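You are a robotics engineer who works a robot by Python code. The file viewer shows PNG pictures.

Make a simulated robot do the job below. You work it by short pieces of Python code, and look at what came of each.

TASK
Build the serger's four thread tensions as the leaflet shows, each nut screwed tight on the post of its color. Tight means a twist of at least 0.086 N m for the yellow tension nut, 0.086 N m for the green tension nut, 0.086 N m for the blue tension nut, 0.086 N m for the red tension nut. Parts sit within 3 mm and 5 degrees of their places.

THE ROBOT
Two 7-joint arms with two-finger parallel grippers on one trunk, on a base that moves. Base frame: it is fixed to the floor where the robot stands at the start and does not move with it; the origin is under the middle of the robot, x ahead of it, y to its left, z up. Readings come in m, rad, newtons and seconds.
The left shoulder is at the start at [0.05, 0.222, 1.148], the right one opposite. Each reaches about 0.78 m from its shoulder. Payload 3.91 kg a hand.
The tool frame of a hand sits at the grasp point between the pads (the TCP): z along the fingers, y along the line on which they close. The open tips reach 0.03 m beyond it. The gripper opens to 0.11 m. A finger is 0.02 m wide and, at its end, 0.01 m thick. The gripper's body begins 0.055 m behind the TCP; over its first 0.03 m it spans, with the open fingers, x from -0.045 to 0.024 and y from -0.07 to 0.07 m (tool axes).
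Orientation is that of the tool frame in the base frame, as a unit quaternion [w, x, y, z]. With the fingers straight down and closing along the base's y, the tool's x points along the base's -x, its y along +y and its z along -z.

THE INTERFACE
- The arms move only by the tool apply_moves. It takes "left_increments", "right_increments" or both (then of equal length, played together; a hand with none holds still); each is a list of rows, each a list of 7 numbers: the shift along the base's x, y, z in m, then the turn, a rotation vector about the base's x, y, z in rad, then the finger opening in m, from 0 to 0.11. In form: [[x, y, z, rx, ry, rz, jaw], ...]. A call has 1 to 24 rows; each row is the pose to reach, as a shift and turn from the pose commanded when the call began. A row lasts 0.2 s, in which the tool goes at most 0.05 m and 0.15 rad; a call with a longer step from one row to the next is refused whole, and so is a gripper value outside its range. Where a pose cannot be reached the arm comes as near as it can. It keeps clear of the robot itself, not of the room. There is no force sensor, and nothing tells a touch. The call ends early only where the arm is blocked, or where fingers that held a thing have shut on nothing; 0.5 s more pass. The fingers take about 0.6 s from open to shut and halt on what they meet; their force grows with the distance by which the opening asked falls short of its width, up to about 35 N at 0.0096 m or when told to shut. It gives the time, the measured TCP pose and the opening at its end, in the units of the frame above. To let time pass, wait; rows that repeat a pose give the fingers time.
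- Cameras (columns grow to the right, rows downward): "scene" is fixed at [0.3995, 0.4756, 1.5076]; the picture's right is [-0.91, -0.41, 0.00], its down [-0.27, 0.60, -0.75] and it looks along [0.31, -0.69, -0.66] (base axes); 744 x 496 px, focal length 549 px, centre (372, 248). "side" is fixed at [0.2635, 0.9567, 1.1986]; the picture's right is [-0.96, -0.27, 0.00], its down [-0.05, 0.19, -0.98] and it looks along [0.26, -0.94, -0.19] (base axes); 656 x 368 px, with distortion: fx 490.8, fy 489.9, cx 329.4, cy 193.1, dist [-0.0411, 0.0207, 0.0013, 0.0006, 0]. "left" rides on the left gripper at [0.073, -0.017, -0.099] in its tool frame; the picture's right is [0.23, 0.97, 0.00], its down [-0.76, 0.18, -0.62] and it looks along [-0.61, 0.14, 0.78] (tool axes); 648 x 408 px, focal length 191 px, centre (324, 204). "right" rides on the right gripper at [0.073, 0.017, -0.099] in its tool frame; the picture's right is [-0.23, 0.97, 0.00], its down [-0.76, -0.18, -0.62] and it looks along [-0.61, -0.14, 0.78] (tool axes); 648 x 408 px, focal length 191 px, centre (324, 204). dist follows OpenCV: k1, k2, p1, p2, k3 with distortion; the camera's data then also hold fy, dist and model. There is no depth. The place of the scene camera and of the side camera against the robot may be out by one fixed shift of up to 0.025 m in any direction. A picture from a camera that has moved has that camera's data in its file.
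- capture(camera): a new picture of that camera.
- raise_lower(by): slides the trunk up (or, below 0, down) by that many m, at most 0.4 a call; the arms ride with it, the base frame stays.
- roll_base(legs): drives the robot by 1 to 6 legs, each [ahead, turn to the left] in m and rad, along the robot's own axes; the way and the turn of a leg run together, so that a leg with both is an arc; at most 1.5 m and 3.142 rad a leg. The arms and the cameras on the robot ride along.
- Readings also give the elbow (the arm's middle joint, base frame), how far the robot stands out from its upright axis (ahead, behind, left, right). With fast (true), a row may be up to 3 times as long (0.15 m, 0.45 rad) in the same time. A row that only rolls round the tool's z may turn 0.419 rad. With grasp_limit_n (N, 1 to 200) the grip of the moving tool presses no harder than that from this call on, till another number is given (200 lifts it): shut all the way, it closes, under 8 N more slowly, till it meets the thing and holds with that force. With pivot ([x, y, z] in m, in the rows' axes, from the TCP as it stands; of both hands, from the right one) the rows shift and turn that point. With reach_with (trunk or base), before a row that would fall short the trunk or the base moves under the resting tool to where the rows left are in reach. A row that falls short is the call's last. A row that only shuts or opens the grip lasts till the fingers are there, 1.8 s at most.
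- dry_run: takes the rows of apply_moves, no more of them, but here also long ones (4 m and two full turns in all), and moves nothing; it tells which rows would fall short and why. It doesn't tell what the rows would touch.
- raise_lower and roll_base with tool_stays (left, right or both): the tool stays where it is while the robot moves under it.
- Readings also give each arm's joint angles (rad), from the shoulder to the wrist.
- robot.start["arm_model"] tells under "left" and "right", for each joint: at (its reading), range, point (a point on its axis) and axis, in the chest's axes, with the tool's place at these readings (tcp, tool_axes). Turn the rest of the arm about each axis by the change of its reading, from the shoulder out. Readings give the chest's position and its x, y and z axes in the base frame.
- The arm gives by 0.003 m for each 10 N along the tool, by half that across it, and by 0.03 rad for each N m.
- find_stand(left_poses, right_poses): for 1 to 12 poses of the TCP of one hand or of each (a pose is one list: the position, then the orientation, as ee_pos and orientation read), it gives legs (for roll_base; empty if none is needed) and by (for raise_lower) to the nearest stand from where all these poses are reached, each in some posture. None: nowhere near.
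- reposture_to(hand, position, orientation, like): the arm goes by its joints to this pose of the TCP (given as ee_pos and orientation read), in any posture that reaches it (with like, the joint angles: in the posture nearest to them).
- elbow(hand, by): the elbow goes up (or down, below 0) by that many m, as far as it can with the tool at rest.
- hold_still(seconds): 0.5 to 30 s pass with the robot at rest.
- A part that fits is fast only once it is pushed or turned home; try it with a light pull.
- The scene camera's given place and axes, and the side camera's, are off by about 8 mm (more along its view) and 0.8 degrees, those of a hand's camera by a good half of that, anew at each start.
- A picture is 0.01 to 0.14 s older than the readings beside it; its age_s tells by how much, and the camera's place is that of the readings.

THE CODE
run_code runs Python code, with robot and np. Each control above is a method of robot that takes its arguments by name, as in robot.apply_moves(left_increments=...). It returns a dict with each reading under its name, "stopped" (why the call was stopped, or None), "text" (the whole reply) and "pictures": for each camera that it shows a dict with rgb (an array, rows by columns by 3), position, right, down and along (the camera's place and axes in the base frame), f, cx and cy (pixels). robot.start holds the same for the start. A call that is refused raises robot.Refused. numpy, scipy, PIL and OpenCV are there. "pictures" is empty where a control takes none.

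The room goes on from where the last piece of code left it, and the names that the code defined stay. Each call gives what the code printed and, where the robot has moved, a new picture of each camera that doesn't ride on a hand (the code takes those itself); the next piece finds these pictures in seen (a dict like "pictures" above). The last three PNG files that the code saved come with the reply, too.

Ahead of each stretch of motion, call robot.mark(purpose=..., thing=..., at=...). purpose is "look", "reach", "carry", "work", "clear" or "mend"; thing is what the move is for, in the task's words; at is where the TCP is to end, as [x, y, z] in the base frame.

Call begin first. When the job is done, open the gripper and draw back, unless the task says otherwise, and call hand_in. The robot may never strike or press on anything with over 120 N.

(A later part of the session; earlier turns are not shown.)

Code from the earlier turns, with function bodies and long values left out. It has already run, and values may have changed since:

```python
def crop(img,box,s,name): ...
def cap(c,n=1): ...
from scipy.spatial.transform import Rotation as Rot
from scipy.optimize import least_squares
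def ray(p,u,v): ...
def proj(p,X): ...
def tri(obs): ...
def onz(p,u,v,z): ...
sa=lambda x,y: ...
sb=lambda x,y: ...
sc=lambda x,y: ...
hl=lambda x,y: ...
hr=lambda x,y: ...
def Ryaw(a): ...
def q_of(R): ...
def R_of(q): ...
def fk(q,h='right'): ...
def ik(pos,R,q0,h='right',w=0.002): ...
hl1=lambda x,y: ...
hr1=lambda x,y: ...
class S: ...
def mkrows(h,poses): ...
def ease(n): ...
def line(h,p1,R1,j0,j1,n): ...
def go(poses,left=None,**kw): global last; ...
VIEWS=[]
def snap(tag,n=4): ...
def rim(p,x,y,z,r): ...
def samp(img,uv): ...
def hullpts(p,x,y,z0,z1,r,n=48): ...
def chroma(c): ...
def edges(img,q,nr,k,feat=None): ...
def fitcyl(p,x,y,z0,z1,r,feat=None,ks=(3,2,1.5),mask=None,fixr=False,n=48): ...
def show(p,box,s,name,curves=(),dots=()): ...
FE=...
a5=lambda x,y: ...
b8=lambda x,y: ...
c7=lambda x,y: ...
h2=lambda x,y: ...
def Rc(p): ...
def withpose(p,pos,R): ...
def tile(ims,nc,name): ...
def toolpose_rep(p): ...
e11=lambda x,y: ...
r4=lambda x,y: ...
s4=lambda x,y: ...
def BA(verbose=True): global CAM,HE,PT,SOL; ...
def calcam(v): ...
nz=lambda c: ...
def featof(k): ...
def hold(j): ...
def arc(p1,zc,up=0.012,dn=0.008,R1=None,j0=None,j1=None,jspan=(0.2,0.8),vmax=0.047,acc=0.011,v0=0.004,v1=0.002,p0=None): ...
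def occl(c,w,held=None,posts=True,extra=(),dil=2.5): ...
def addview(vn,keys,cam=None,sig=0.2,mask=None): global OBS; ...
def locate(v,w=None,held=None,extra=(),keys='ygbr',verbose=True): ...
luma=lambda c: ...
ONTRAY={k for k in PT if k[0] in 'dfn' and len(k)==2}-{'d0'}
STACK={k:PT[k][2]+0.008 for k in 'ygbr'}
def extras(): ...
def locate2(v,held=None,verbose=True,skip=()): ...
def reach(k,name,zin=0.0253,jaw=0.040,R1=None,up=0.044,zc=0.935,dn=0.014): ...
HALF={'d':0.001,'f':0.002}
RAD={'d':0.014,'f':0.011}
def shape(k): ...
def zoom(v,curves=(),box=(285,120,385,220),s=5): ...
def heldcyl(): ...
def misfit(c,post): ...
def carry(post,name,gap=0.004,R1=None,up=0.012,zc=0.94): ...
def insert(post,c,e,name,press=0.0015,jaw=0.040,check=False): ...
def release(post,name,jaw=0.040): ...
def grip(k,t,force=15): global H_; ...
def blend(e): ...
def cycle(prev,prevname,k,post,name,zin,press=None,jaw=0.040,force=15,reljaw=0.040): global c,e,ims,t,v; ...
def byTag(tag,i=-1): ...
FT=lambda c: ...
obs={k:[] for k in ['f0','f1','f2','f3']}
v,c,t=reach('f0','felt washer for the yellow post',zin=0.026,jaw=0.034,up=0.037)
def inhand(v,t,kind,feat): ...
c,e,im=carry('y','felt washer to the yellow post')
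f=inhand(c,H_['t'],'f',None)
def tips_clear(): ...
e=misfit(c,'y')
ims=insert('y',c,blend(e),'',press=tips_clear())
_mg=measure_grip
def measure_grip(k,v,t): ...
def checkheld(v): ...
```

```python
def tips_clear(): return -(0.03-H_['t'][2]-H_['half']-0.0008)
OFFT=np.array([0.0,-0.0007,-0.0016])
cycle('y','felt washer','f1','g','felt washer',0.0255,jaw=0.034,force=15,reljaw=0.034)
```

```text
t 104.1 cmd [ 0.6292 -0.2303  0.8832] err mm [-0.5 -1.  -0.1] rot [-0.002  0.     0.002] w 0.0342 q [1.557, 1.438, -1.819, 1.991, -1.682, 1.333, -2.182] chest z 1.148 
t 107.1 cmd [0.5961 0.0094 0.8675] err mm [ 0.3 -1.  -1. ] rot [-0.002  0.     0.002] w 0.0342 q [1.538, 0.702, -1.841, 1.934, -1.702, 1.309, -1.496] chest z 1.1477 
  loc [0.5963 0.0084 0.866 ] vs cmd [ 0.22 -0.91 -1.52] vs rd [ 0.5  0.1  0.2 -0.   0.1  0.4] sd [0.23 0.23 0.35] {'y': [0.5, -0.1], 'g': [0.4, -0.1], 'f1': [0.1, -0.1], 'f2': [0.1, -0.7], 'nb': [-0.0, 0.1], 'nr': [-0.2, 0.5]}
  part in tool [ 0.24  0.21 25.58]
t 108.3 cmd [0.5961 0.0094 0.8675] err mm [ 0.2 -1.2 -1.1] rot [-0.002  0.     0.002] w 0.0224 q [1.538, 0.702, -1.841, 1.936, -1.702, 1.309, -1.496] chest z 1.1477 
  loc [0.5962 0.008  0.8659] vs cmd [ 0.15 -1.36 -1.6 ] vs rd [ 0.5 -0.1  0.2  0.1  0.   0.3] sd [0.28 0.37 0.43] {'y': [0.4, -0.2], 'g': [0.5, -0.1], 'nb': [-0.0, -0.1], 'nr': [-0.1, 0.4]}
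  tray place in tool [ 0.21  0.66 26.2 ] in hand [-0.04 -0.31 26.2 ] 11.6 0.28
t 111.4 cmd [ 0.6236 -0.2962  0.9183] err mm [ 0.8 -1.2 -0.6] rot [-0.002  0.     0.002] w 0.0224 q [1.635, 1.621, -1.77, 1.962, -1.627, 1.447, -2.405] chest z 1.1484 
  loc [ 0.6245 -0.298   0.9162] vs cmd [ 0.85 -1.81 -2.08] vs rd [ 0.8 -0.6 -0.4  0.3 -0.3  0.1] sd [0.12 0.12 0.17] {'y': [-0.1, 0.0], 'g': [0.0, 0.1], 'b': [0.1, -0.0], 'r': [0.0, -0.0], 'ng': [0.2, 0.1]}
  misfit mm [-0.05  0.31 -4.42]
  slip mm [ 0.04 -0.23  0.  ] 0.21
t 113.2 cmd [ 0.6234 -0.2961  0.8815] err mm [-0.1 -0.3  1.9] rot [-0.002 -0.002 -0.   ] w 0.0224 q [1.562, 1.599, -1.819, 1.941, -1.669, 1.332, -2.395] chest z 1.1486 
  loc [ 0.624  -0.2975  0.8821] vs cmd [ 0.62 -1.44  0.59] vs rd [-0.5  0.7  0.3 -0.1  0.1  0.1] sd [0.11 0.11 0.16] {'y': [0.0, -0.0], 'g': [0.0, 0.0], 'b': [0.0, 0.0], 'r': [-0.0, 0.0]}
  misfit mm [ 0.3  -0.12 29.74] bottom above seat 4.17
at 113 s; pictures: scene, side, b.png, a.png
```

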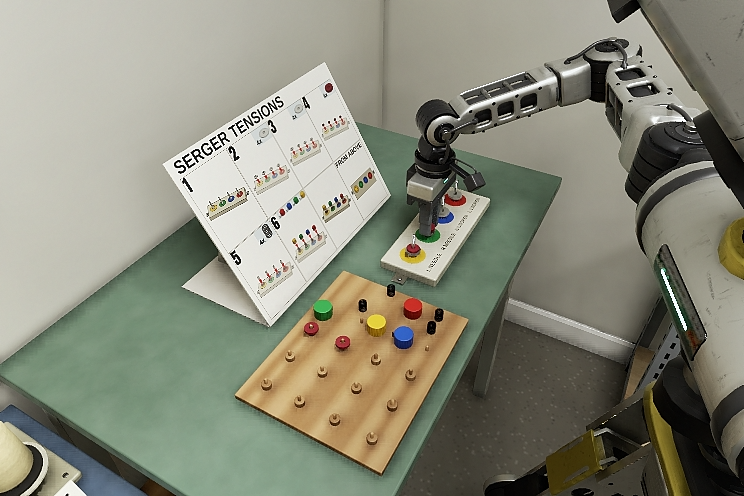

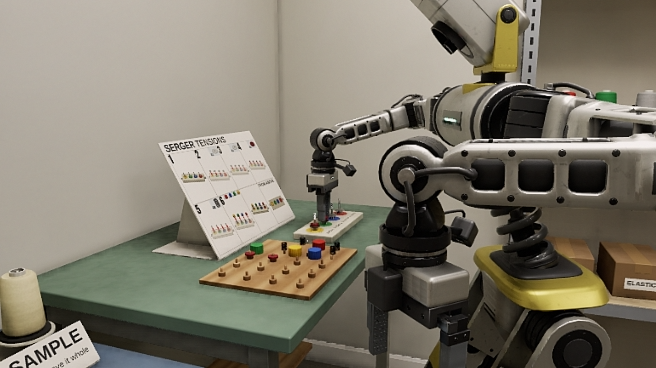

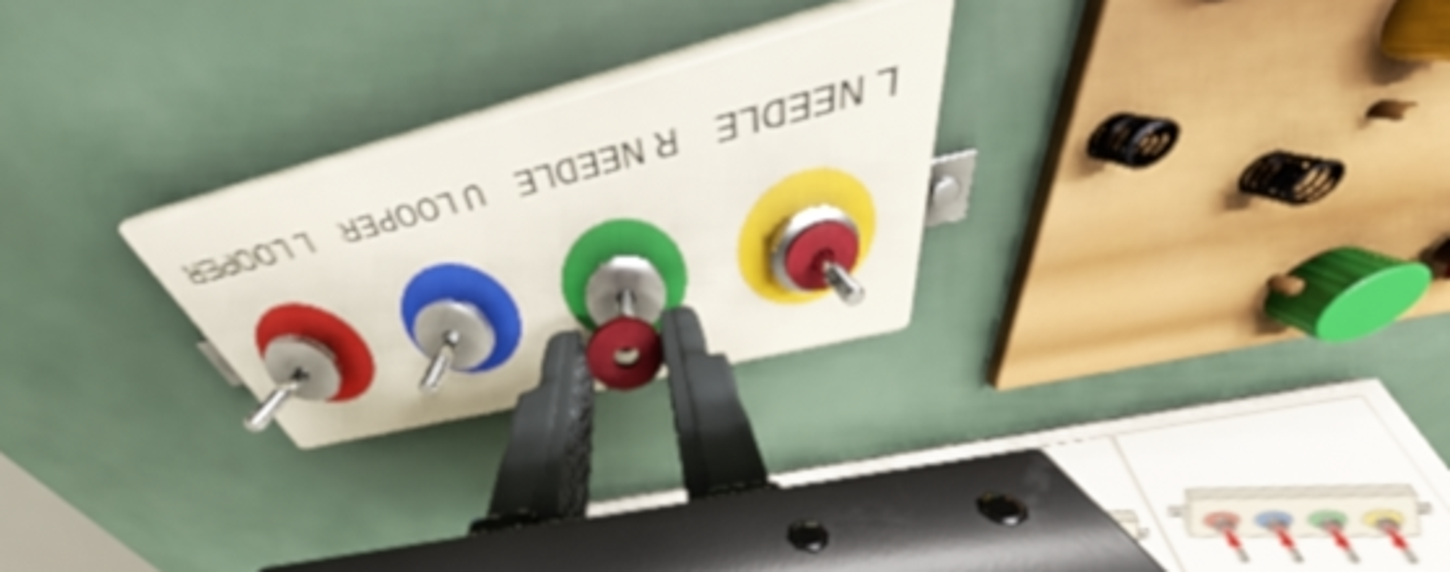

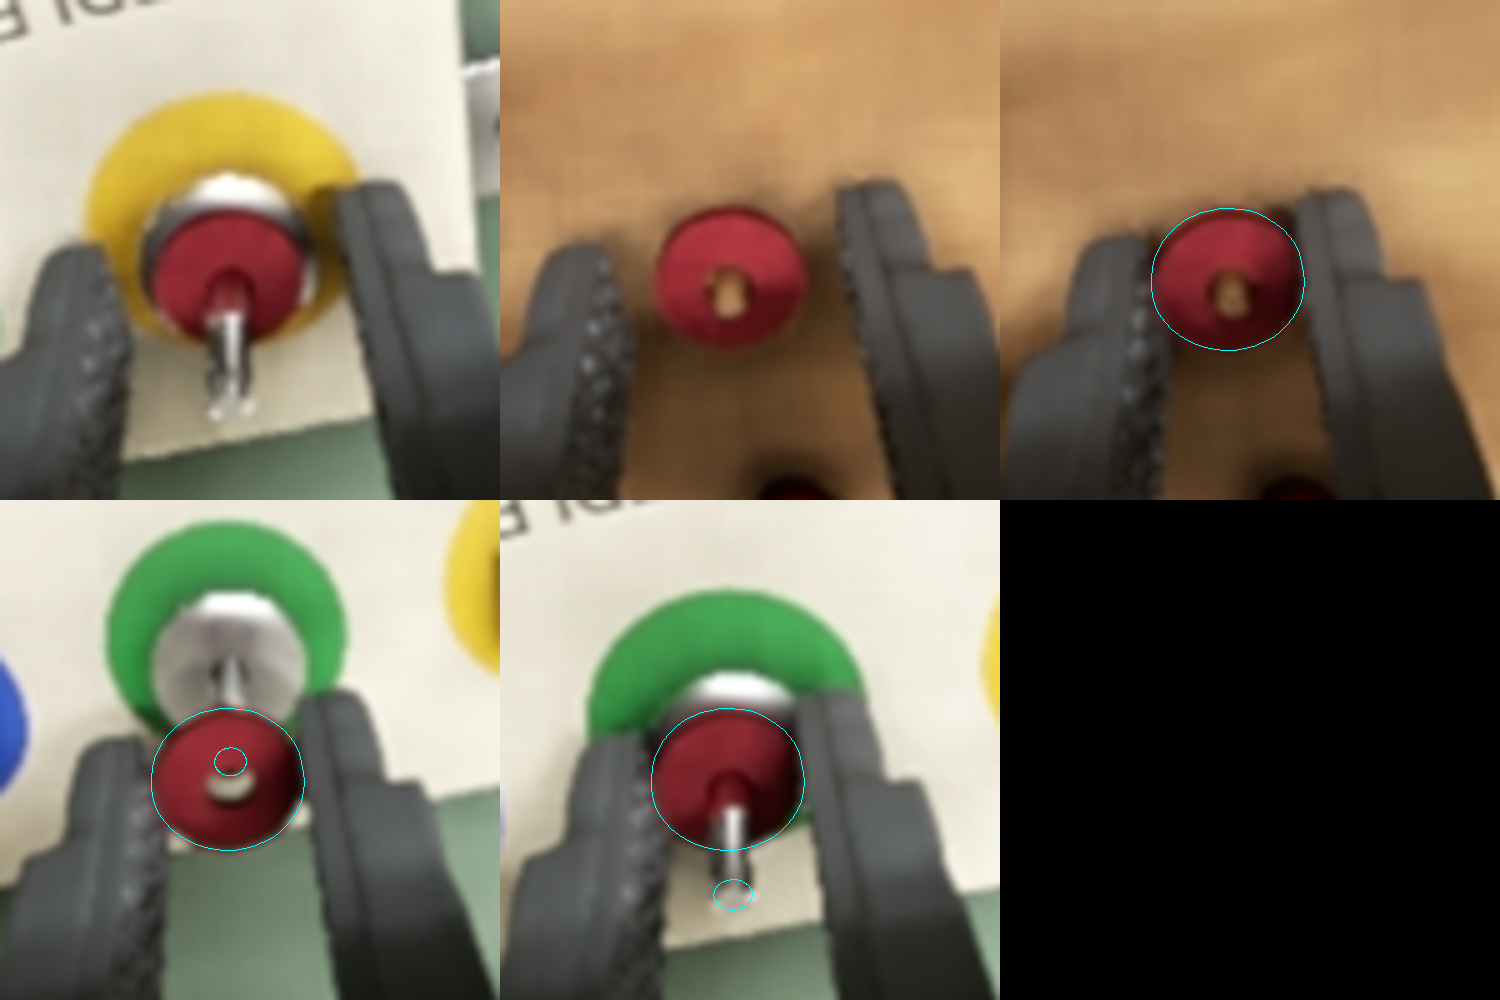

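```python
def tips_clear(): return -(0.0312-H_['t'][2]-H_['half'])
cycle('g','felt washer','f2','b','felt washer',0.026,jaw=0.034,force=15,reljaw=0.034)
```

```text
t 113.8 cmd [ 0.6234 -0.2961  0.8815] err mm [ 0.6 -0.4 -1.2] rot [ 0.002 -0.    -0.   ] w 0.0341 q [1.557, 1.597, -1.824, 1.941, -1.669, 1.321, -2.395] chest z 1.1483 
t 116.9 cmd [0.6536 0.0045 0.868 ] err mm [ 0.6 -3.  -1.3] rot [ 0.002 -0.002 -0.   ] w 0.0341 q [1.548, 0.682, -1.84, 1.719, -1.632, 1.293, -1.702] chest z 1.1479 
  loc [0.6548 0.0024 0.8662] vs cmd [ 1.13 -2.11 -1.76] vs rd [-0.8 -1.   0.5 -0.2  0.4  0.4] sd [0.15 0.21 0.31] {'y': [0.4, -0.4], 'f2': [0.1, -0.5], 'f3': [0.1, -0.5], 'nb': [-0.2, 0.2], 'nr': [-0.8, 0.2], 'ny': [0.3, 0.6]}
  part in tool [ 1.29  1.27 25.84]
t 117.8 cmd [0.6537 0.0053 0.868 ] err mm [ 0.  -2.6 -0.4] rot [ 0.002 -0.002 -0.   ] w 0.0222 q [1.548, 0.681, -1.838, 1.719, -1.634, 1.293, -1.7] chest z 1.1479 
  loc [0.6546 0.0031 0.8662] vs cmd [ 0.88 -2.26 -1.78] vs rd [-0.1 -0.5  1.3 -0.2  0.2 -0. ] sd [0.16 0.34 0.47] {'y': [0.1, -0.4], 'nb': [-0.0, -0.2], 'nr': [-0.4, 0.2], 'ny': [0.2, 0.5]}
  tray place in tool [ 1.01  0.52 26.52] in hand [ 0.62 -0.05 26.52] 11.59 0.36
t 121.2 cmd [ 0.6188 -0.362   0.9186] err mm [ 0.3 -3.1 -0.6] rot [ 0.002 -0.002 -0.   ] w 0.0222 q [1.744, 1.747, -1.848, 1.855, -1.63, 1.475, -2.634] chest z 1.1492 
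  loc [ 0.6194 -0.3645  0.9161] vs cmd [ 0.62 -2.57 -2.52] vs rd [ 1.6  0.3 -0.8  0.2 -0.2 -1.5] sd [0.13 0.12 0.19] {'y': [-0.1, 0.1], 'g': [0.1, 0.0], 'b': [0.0, -0.0], 'r': [-0.0, -0.1]}
  misfit mm [ 0.1   1.05 -3.98]
  slip mm [-0.07 -0.1   0.  ] 0.28
t 123.1 cmd [ 0.6186 -0.3615  0.8839] err mm [-1. -1. -0.] rot [ 0.002 -0.002 -0.   ] w 0.0222 q [1.679, 1.724, -1.909, 1.836, -1.648, 1.351, -2.627] chest z 1.1492 
  loc [ 0.6196 -0.3637  0.882 ] vs cmd [ 0.98 -2.23 -1.89] vs rd [ 1.1 -0.4  0.3 -0.4 -0.1 -0.2] sd [0.14 0.13 0.2 ] {'y': [-0.1, -0.0], 'g': [0.1, 0.0], 'r': [-0.1, 0.1]}
  misfit mm [-0.03  0.2  30.09] bottom above seat 3.81
at 123 s; pictures: scene, side, b.png, a.png
```

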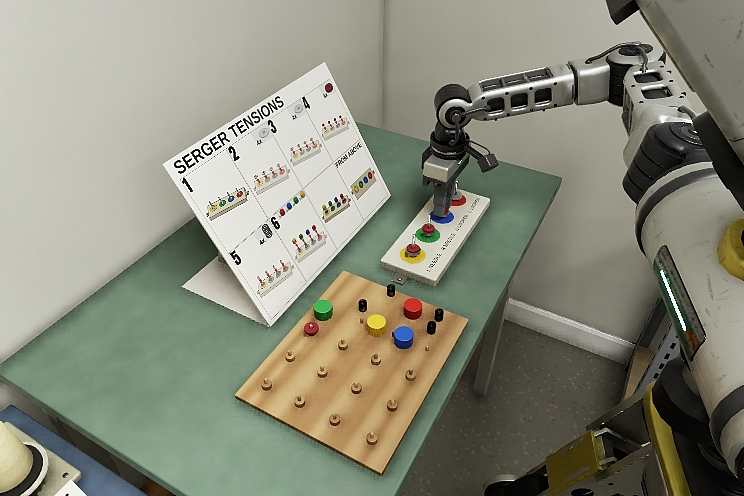

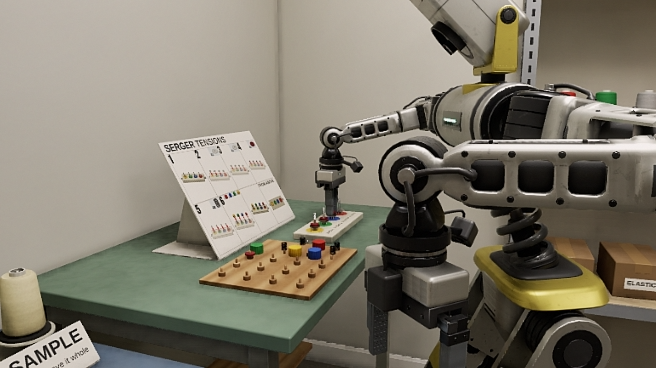

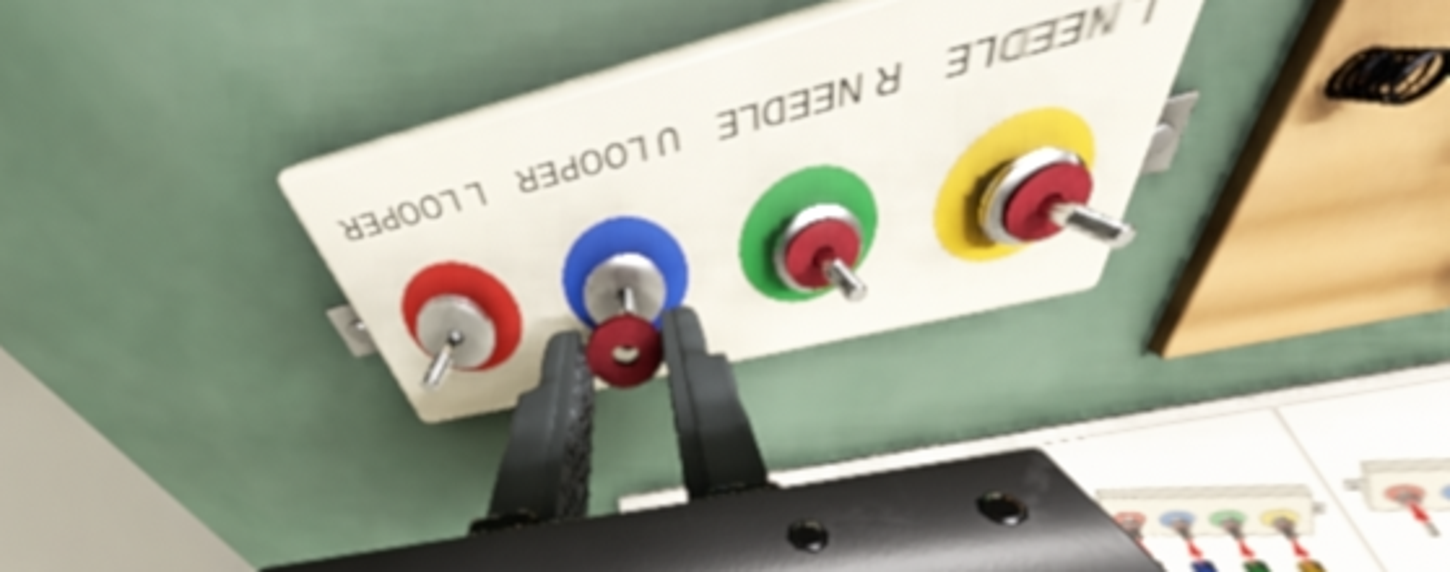

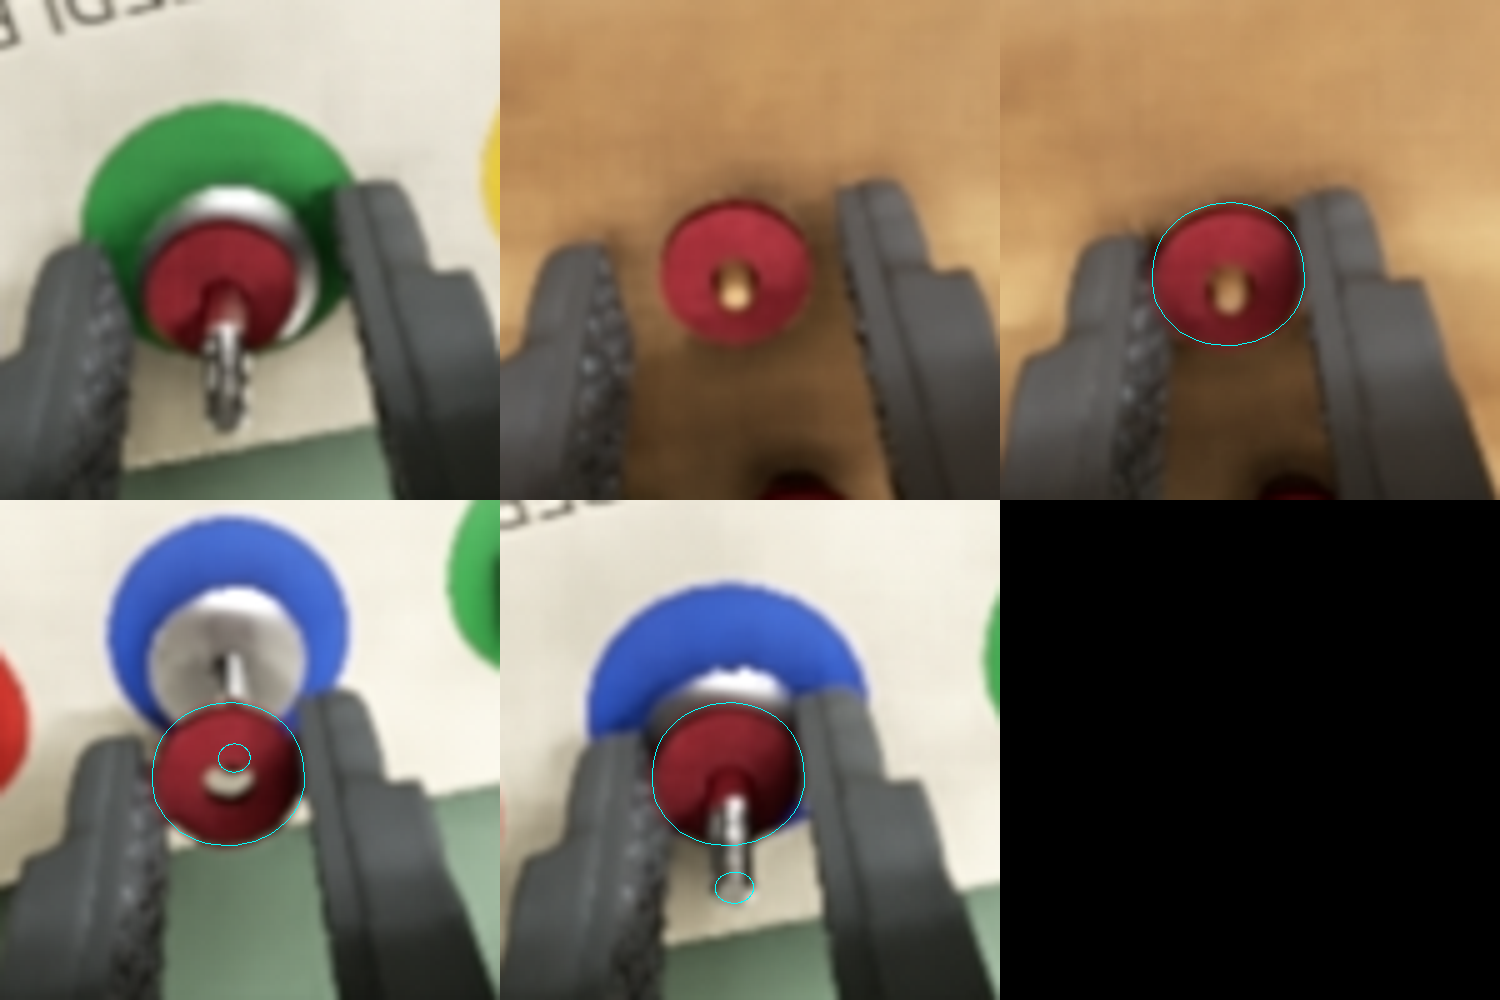

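```python
ZT=0.828
SP={k:onz(CAM['scene'],*uv,ZT+0.009) for k,uv in dict(s0=a5(1032,338),s1=a5(1071,275),s2=a5(829,152),s3=a5(688,228)).items()}
print(SP)
ONS=set(ONTRAY)
def loc_old(tag,i,on):
    global ONTRAY,STACK
    o=ONTRAY; ONTRAY=set(on)|{'nb','ng','nr','ny'}
    try: return locate2(byTag(tag,i),verbose=False,held=(0.024,0.028,0.015))
    finally: ONTRAY=o
CS_={'f0':loc_old('at f0',0,['f1']),'d4':loc_old('at d4',0,['f0','d5']),'hy':loc_old('hover y',-1,['f2','f3']),'hg':loc_old('hover g',-1,[]),'f1':loc_old('at f1',0,['f2']),'f2':loc_old('at f2',0,['f3']),'scene':CAM['scene'],'R1':CAM['R1'],'R2':CAM['R2'],'L1':CAM['L1'],'sy':loc_old('seat y',-1,[]),'d6':loc_old('at d6',0,['f1','f2'])}
use={'s0':['f0','scene','R1','f1'],'s1':['f0','scene','R1','f1'],'s2':['hy','hg','scene','R1','sy','f2','d6'],'s3':['hy','hg','scene','R1','sy','f2','L1','d6']}
dark=lambda c:-c.sum(-1)
def multifit(cams,X0,feat,zb=None,ks=(3,2,1.5),masks=None):
    X=np.array(X0,float)  # x,y,z0,z1,r
    for k in ks:
        E=[]
        for i,cc in enumerate(cams):
            q,nr=hullpts(cc,*X,60); e,w=edges(cc['rgb'],q,nr,k,feat)
            if masks: w=w*masks[i](q,nr)
            w=np.clip(w/np.median(w[w>0]),0,1); E.append((cc,e,nr,w))
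        def f(X): return np.concatenate([w*((e*nr).sum(1)-(nr@np.vstack([rim(cc,X[0],X[1],X[2],X[4]),rim(cc,X[0],X[1],X[3],X[4])]).T).max(1)) for cc,e,nr,w in E]+[[(X[2]-X0[2])*(1e4 if zb else 10)],(X-X0)*10])
        s=least_squares(f,X,x_scale=1e-3,loss='soft_l1',f_scale=0.3); X=s.x
    return X,np.sqrt(np.mean(s.fun**2))
ims=[]
for k in use:
    cams=[CS_[n] for n in use[k]]; X,rms=multifit(cams,[*SP[k][:2],ZT,ZT+0.018,0.006],dark); print(k,X,X[3]-X[2],rms); SP[k]=X
    for cc in cams[:2]+cams[-1:]:
        u,w=proj(cc,[X[0],X[1],(X[2]+X[3])/2]).astype(int); ims.append(zoom(cc,[hullpts(cc,*X)[0]],(u-25,w-25,u+25,w+25),6))
tile(ims,3,'a.png')
```

```text
{'s0': array([ 0.5406, -0.0825,  0.837 ]), 's1': array([ 0.5381, -0.1129,  0.837 ]), 's2': array([ 0.6312, -0.1325,  0.837 ]), 's3': array([ 0.6598, -0.0809,  0.837 ])}
s0 [ 0.5403 -0.0835  0.8273  0.8439  0.0066] 0.01660856506541364 0.38531540966890343
s1 [ 0.5382 -0.1142  0.8272  0.8443  0.0065] 0.017136614833484942 0.4163398368242538
s2 [ 0.6306 -0.132   0.8296  0.8459  0.0064] 0.016314365853219104 0.27761738696899313
s3 [ 0.6593 -0.0803  0.8294  0.8462  0.0064] 0.01682391005845152 0.24432680133731197
at 123 s; pictures: a.png
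```

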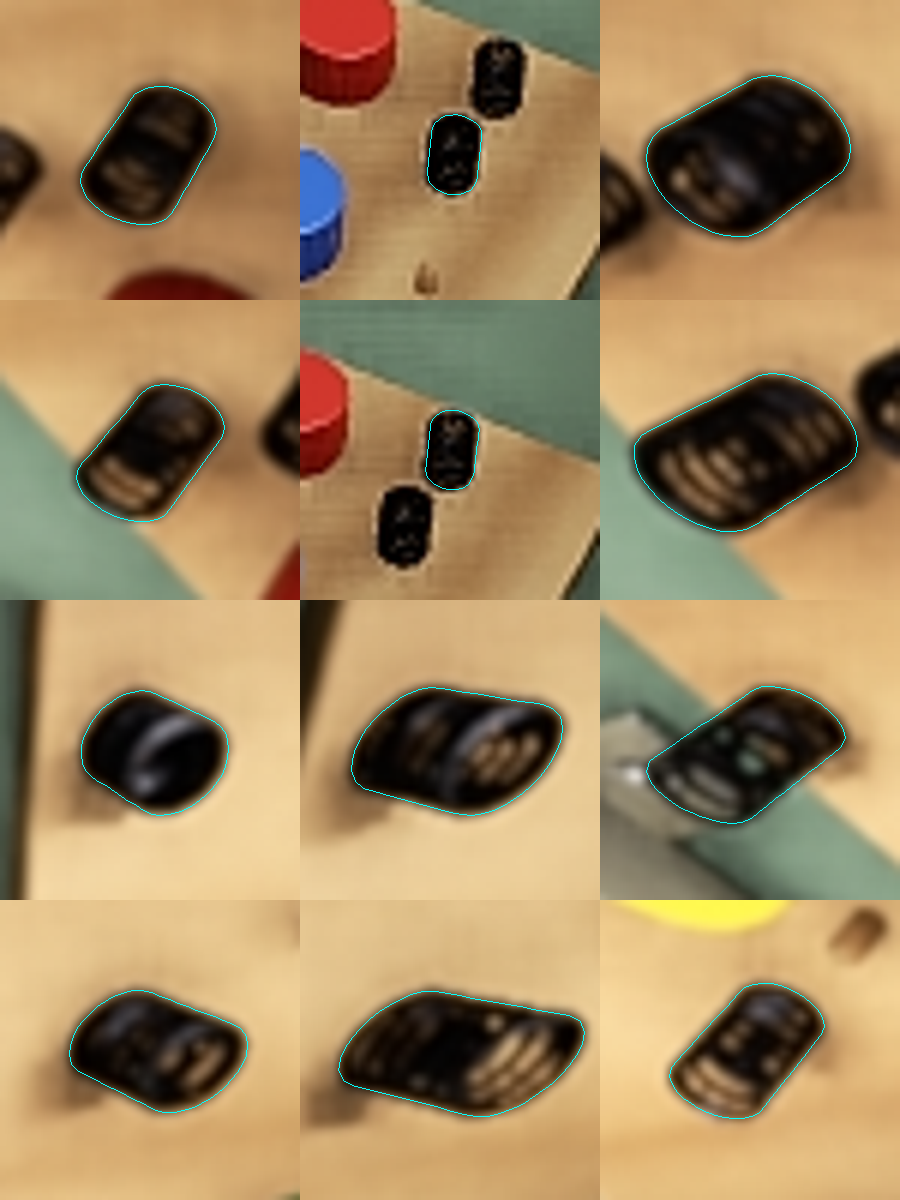

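```python
for k in SP: PT[k]=np.r_[SP[k][:2],ZT+0.0085]
PT['s0'][:2]=[0.5404,-0.083];PT['s1'][:2]=[0.5382,-0.1136]
PEGS=[PT['f%d'%i][:2]*2-PT['d%d'%(i+4)][:2] for i in range(4)]; print(PEGS)
def clearance(k,yaw,jaw,others,rad):
    R=Ryaw(yaw).inv(); m=1
    for xy,r in [(PT[o][:2],{'s':0.0065,'n':0.014}[o[0]]) for o in others if o!=k]+[(p,0.003) for p in PEGS]:
        d=np.abs(R.apply(np.r_[xy-PT[k][:2],0])[:2]); m=min(m,np.hypot(max(d[0]-0.0105,0),max(d[1]-jaw/2-0.0115,rad-d[1],0))-r)
    return m
NU=['nb','ng','nr','ny']; ys=np.arange(-2.0,0.81,0.2); print('   ',np.round(ys,1))
for k,jaw,o,rad in [('f3',0.034,NU,0.011),('s0',0.026,NU+['s1'],0.0065),('s0',0.026,NU,0.0065),('s1',0.026,NU+['s0'],0.0065),('s1',0.026,NU,0.0065),('s2',0.026,NU+['s3'],0.0065),('s3',0.026,NU,0.0065),('ny',0.04,NU,0.014),('ng',0.04,NU,0.014),('nb',0.04,['nr'],0.014),('nr',0.04,[],0.014)]:
    print(k,np.round([1000*clearance(k,y,jaw,o,rad) for y in ys]))
ims=[release('b','felt washer on the blue post',jaw=0.034)]
v,c,t=reach('f3','felt washer for the red post',zin=0.026,jaw=0.034,up=0.034,R1=Ryaw(-0.9),dn=0.018); ims.append(zoom(c))
tile(ims,3,'a.png'); show(c,(0,0,648,330),2.4,'b.png',c['Q'])
```

```text
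[array([ 0.5332, -0.0444]), array([ 0.5913, -0.0494]), array([ 0.6488, -0.0541]), array([ 0.7067, -0.0589])]
    [-2.  -1.8 -1.6 -1.4 -1.2 -1.  -0.8 -0.6 -0.4 -0.2 -0.   0.2  0.4  0.6  0.8]
f3 [13. 17. 19. 18. 16. 13.  8.  2. -1. -1.  0. -0. -2.  0.  5.]
s0 [ 9.  7.  7.  9. 10.  8.  3. -1. -2. -1. -0. -1. -2.  2.  6.]
s0 [ 9.  7.  7.  9. 10. 10. 12. 12. 10. 10. 11. 12.  8.  7.  8.]
s1 [ 4.  3.  4.  5.  4.  3.  3. -1. -2. -1. -0. -1. -2.  2.  6.]
s1 [ 4.  3.  4.  5.  4.  3.  5.  8. 13. 17. 19. 19. 18. 15. 10.]
s2 [17. 15. 15. 16. 19. 23. 26. 28. 28. 26. 25. 20. 17. 15. 15.]
s3 [ 6.  8. 10. 13. 16. 14. 13. 10.  6.  2. -1.  0.  1.  0. -1.]
ny [-3. -3. -3. -3. -2.  3.  8. 11. 14. 18. 17. 13. 10.  7.  3.]
ng [12.  9.  6.  3. -1. -3. -3. -3. -3. -3. -3. -2.  0.  4.  7.]
nb [-3. -3. -3. -3. -2.  1.  4.  8. 11. 12.  9.  6.  2. -1. -3.]
nr [43. 46. 45. 42. 37. 31. 26. 23. 23. 24. 23. 22. 25. 29. 35.]
t 123.7 cmd [ 0.6186 -0.3615  0.8839] err mm [-1.2 -1.  -0. ] rot [ 0.002 -0.002 -0.   ] w 0.0342 q [1.679, 1.724, -1.909, 1.836, -1.649, 1.351, -2.627] chest z 1.1492 
t 127.2 cmd [ 0.7114 -0.0005  0.868 ] err mm [-0.6 -1.3 -1.8] rot [-0.004 -0.003 -0.002] w 0.0342 q [1.546, 0.623, -1.833, 1.47, -1.566, 1.297, -1.089] chest z 1.1474 
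  loc [ 0.711  -0.0016  0.8665] vs cmd [-0.44 -1.17 -1.46] vs rd [ 0.8 -0.8  0.1 -0.3  0.   0.3] sd [0.19 0.27 0.3 ] {'f3': [-0.1, -0.2], 'nb': [0.3, -0.1], 'ng': [-1.4, 0.3], 'nr': [-0.4, 0.3], 'ny': [0.3, 0.5]}
  part in tool [ 0.2   0.65 26.14]
at 127 s; pictures: scene, side, a.png, b.png
```

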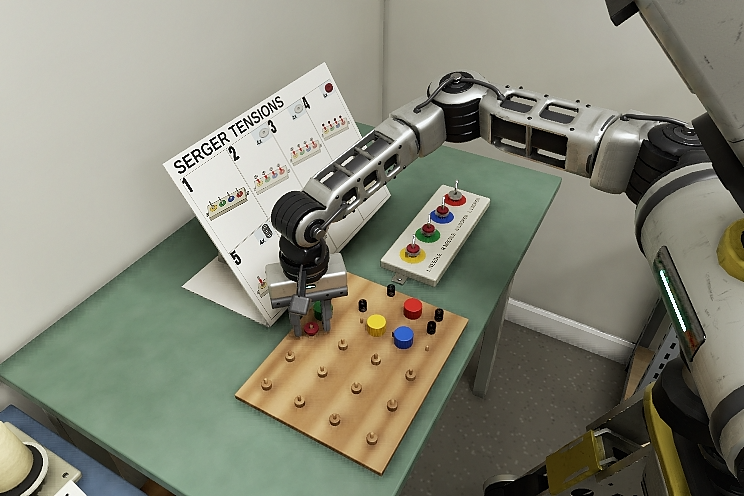

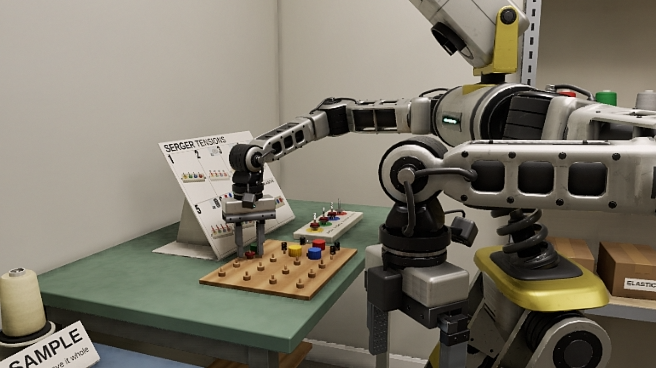

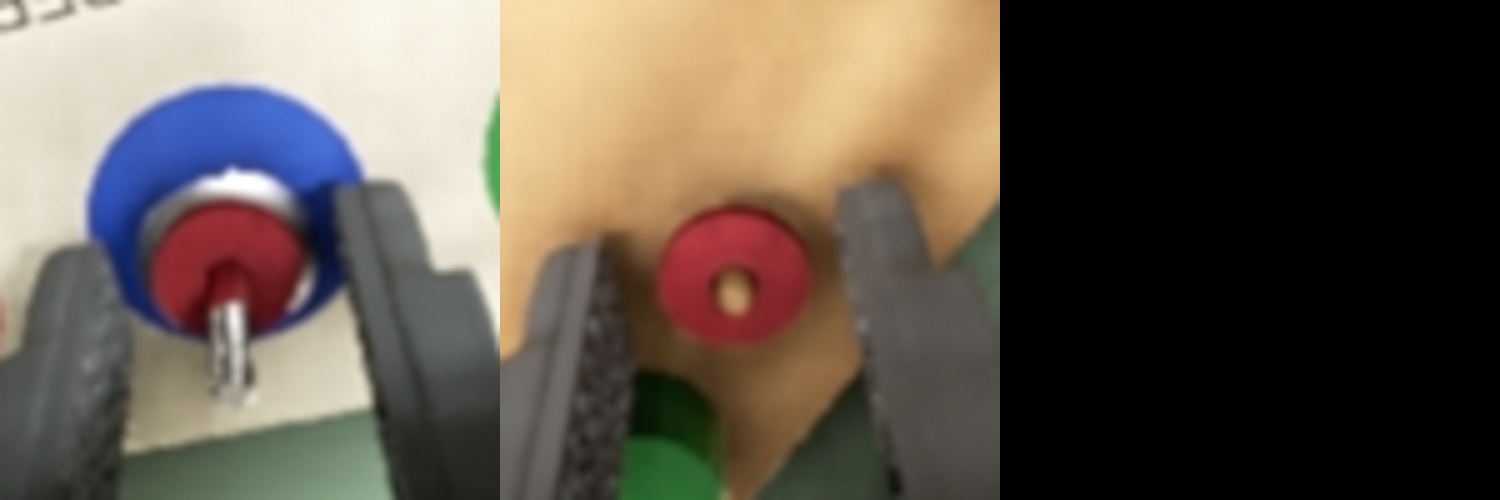

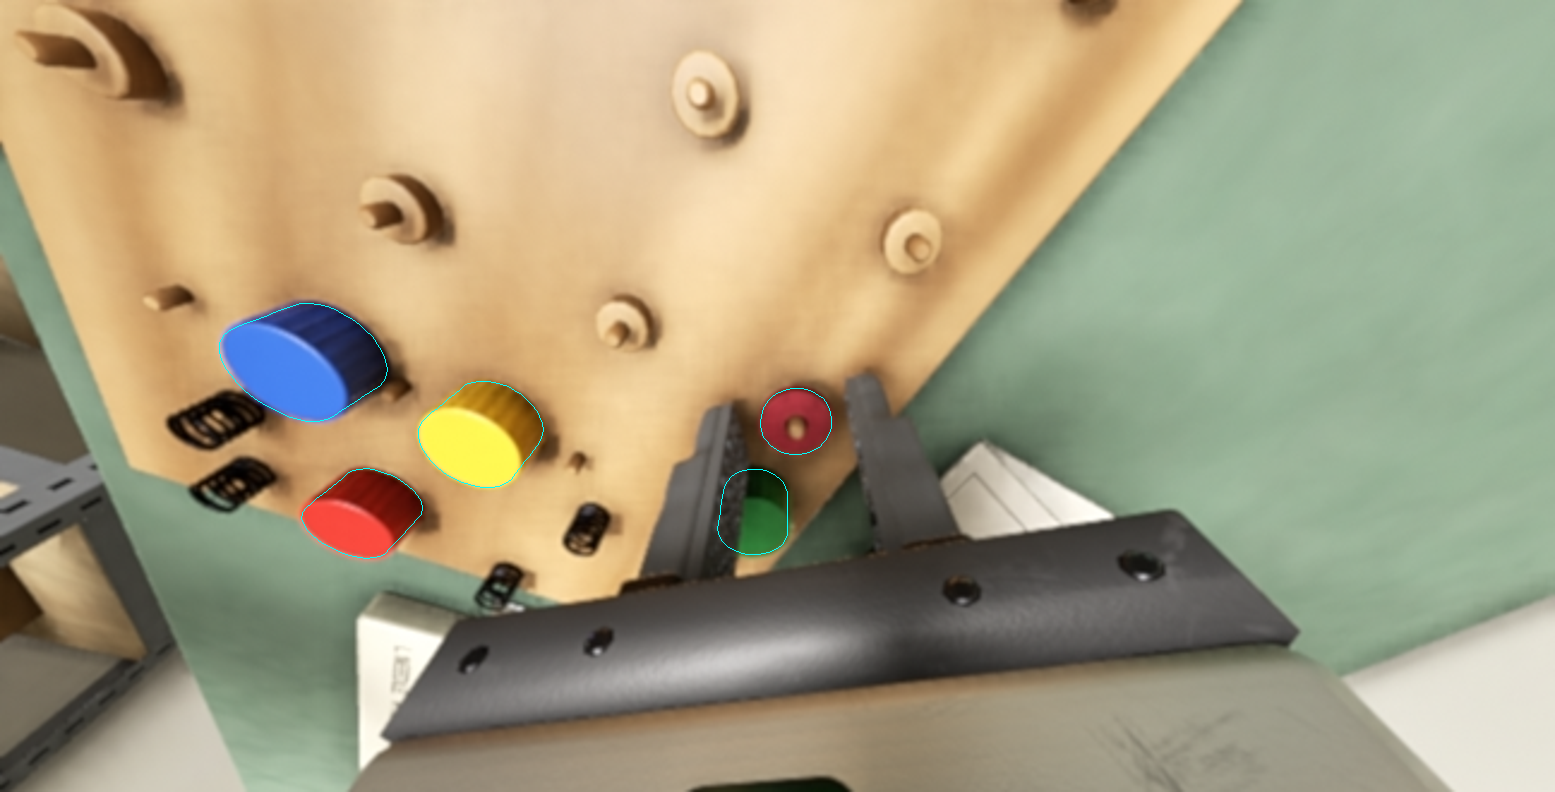

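```python
ims=[grip('f3',t,15)]
c,e,im=carry('r','felt washer to the red post',up=0.018); ims.append(im)
tile(ims,3,'a.png'); show(c,(0,0,648,330),2.4,'b.png',c['Q'])
assert np.linalg.norm(e[:2]-[0.0005,0])<0.002 and checkheld(c)<0.0007 and e[2]<-0.0015
ims+=insert('r',c,blend(e),'',press=tips_clear()); tile(ims,3,'a.png')
```

```text
t 128.2 cmd [ 0.7114 -0.0005  0.868 ] err mm [-0.6 -1.2 -1.6] rot [-0.004 -0.003 -0.002] w 0.0221 q [1.546, 0.623, -1.831, 1.47, -1.566, 1.299, -1.089] chest z 1.1474 
  loc [ 0.7112 -0.0014  0.867 ] vs cmd [-0.22 -0.91 -1.03] vs rd [ 1.1 -0.7  0.3 -0.2  0.   0.2] sd [0.34 0.44 0.43] {'nb': [0.2, -0.0], 'nr': [-0.4, 0.2], 'ny': [0.4, 0.3]}
  tray place in tool [ 0.14  0.31 27.27] in hand [-0.5   0.2  27.27] 11.54 0.26
t 131.9 cmd [ 0.6124 -0.4272  0.9194] err mm [ 0.4 -2.4 -1.2] rot [-0.002  0.001 -0.   ] w 0.0221 q [1.763, 1.819, -1.843, 1.707, -1.632, 1.494, -2.042] chest z 1.1488 
  loc [ 0.6137 -0.4295  0.917 ] vs cmd [ 1.34 -2.23 -2.4 ] vs rd [ 0.1 -0.4  0.2 -0.1 -0.  -0.1] sd [0.14 0.09 0.39] {'b': [0.0, 0.0], 'r': [-0.0, 0.0]}
  misfit mm [-0.47  0.77 -4.1 ]
  slip mm [-0.13  0.02  0.  ] 0.21
t 133.6 cmd [ 0.612  -0.4269  0.8838] err mm [ 0.5 -1.6  1. ] rot [ 0.  0. -0.] w 0.0221 q [1.709, 1.798, -1.918, 1.686, -1.628, 1.365, -2.039] chest z 1.1488 
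  loc [ 0.6133 -0.4289  0.882 ] vs cmd [ 1.28 -2.02 -1.78] vs rd [-0.2 -1.6 -0.1 -0.1  0.   0. ] sd [0.19 0.06 0.58] {'b': [-0.0, 0.0]}
  misfit mm [-0.09  0.18 30.86] bottom above seat 3.04
at 134 s; pictures: scene, side, b.png, a.png
```

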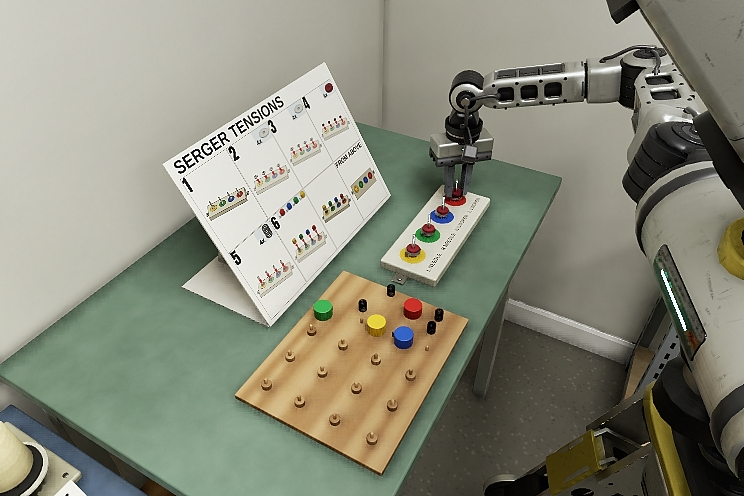

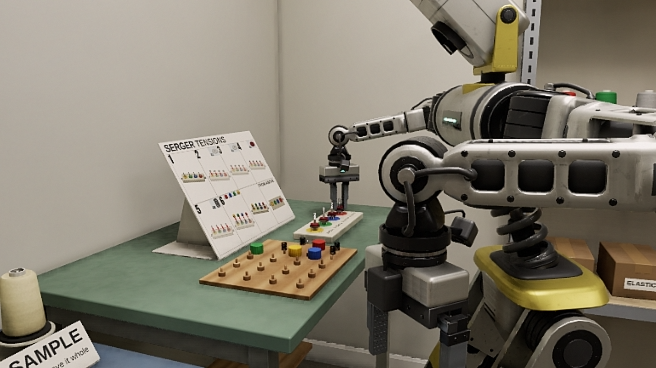

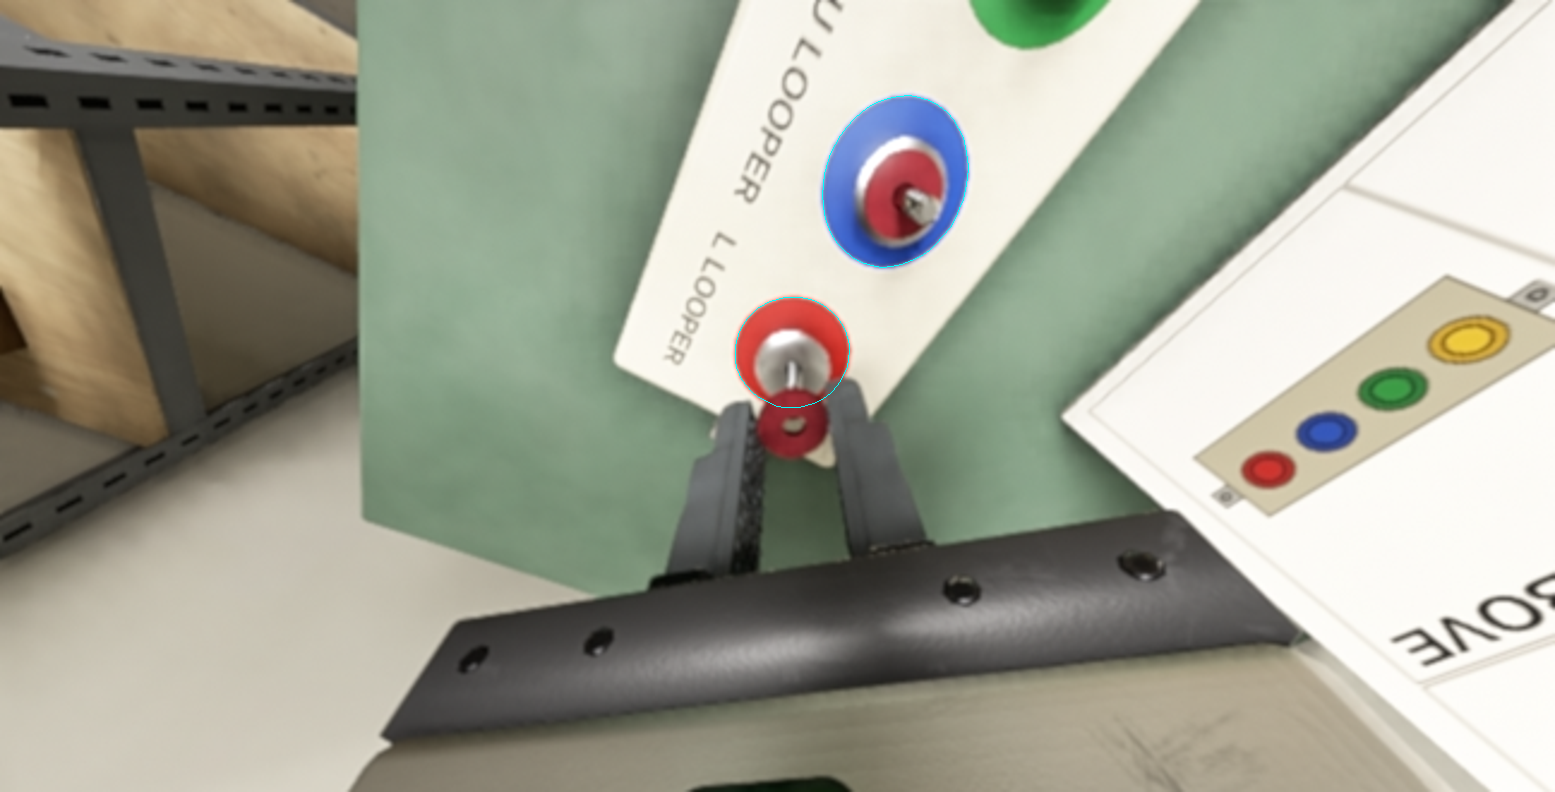

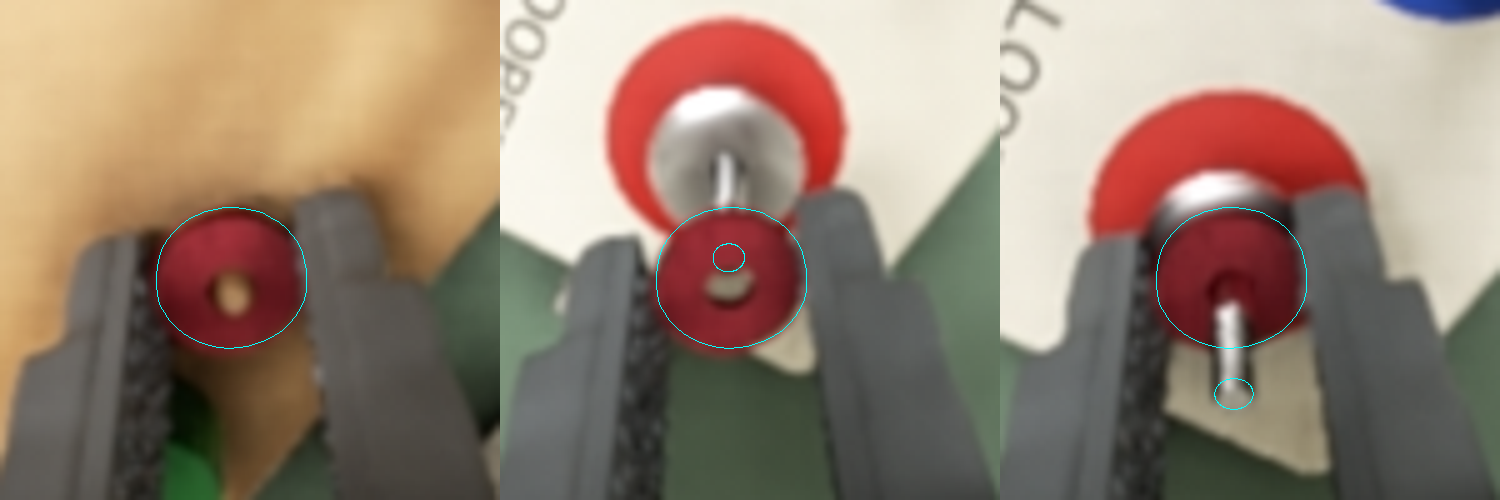

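```python
HALF['s']=0.0085; RAD['s']=0.0065
def shape(k):
    if len(k)==1: return PT[k][2],PT[k][2],0.023
    z=PT[k][2]
    return {'d':(z-0.001,z+0.001,0.014),'f':(z-0.0015,z+0.0015,0.011),'n':(z-0.010,z+0.010,0.014),'s':(z-0.0085,z+0.0085,0.0065)}[k[0]]
FE['s']=dark
ONTRAY|={'s0','s1','s2','s3'}
import inspect
def locate2(v,held=None,verbose=True,skip=(),minvis=0.38):
    c0=calcam(v); R0_=Rc(c0); tt0=c0['tt']
    def mk(x):
        dR=Rot.from_rotvec(x[3:6]); c=withpose(v,tt0+x[:3]+dR.apply(c0['position']-tt0),dR*R0_); c['tt']=tt0+x[:3]; c['Rt']=dR*c0['Rt']; return c
    ob=[];E=[];Q=[]
    for k in list('ygbr')+sorted(ONTRAY):
        if k in skip or (PT[k]-c0['position'])@c0['along']<0.06: continue
        dk=np.linalg.norm(PT[k]-c0['position'])
        mask=occl(c0,v['w'],held,extra=extras()+[(*PT[j][:2],*shape(j)) for j in ONTRAY if j!=k and j not in skip])
        q,nr=hullpts(c0,*PT[k][:2],*shape(k)); vis=(mask(q,nr)*(q[:,0]>4)*(q[:,0]<644)*(q[:,1]>4)).mean()
        if vis<(minvis if len(k)==1 else 0.55): continue
        sh=shape(k); fix=len(k)==1 and vis<0.6
        try: f=fitcyl(c0,*PT[k][:2],sh[0],sh[1],(0.0234 if k=='y' else 0.0232) if fix else sh[2],featof(k),ks=(3,1.5,1.5),mask=mask,n=72,fixr=fix)
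        except Exception as e: continue
        d=PT[k]-c0['position']; sl=np.linalg.norm(d[:2])/abs(d[2])
        sg=(0.08 if sl<2 else 0.3 if sl<2.6 else 0.6) if len(k)==1 else {'s':0.3,'n':0.45}[k[0]]
        ob.append((k,f['uv'],sg/vis**(1 if fix else 2))); E.append(f['e']);Q.append(f['q'])
    def f(x):
        c=mk(x); return np.concatenate([(proj(c,PT[k])-uv)/s for k,uv,s in ob]+[x[:3]/0.0006,x[3:]/0.001])
    s=least_squares(f,np.zeros(6),x_scale=1e-3,loss='soft_l1',f_scale=2); c=mk(s.x); c['E']=E;c['Q']=Q;c['ob']=ob; sd=np.sqrt(np.diag(np.linalg.inv(s.jac.T@s.jac)))
    if verbose: print('  loc',c['tt'],'vs cmd',np.round((c['tt']-v['cp'])*1000,2),'vs rd',np.round(s.x*1000,1),'sd',np.round(sd[:3]*1000,2),{k:np.round(proj(c,PT[k])-uv,1).tolist() for k,uv,_ in ob})
    return c
def inhand(v,t,kind,feat):
    m=lambda q,nr:(np.abs(nr@[0.0,1])>0.6)*1.0
    return fitcyl({**HE,'rgb':v['rgb']},t[0],t[1],t[2]-HALF[kind],t[2]+HALF[kind],RAD[kind],dark,ks=(2,1.5,1.2),n=72,mask=m,fixr=True)
OFFT=np.array([0.0,-0.0012,-0.0016]); OFFP=np.array([0.0008,-0.0017,-0.0024])
ims=[release('r','felt washer on the red post',jaw=0.034)]
v,c,t=reach('s0','spring for the yellow post',zin=0.0263,jaw=0.026,up=0.034,R1=Ryaw(-1.2),dn=0.020); ims.append(zoom(c))
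tile(ims,3,'a.png'); show(c,(0,0,648,330),2.4,'b.png',c['Q'])
```

```text
t 134.2 cmd [ 0.612  -0.4269  0.8838] err mm [ 1.1 -2.4 -1.3] rot [-0.002  0.001 -0.   ] w 0.034 q [1.707, 1.798, -1.922, 1.686, -1.63, 1.36, -2.037] chest z 1.1488 
t 137.7 cmd [ 0.5404 -0.0818  0.8644] err mm [ 1.7 -1.5 -0.3] rot [-0.001  0.003 -0.005] w 0.0251 q [1.58, 1.042, -1.962, 2.276, -1.82, 1.279, -0.365] chest z 1.1488 
  loc [ 0.5419 -0.0833  0.8627] vs cmd [ 1.5  -1.46 -1.71] vs rd [-0.2 -0.4 -0.6  0.1  0.7  0.2] sd [0.2  0.17 0.29] {'nb': [0.2, -0.1], 'ng': [0.1, -0.1], 'ny': [0.6, 0.4], 's0': [-0.0, 0.5], 's3': [-0.6, -0.7]}
  part in tool [ 0.79 -1.2  26.19]
at 138 s; pictures: scene, side, a.png, b.png
```

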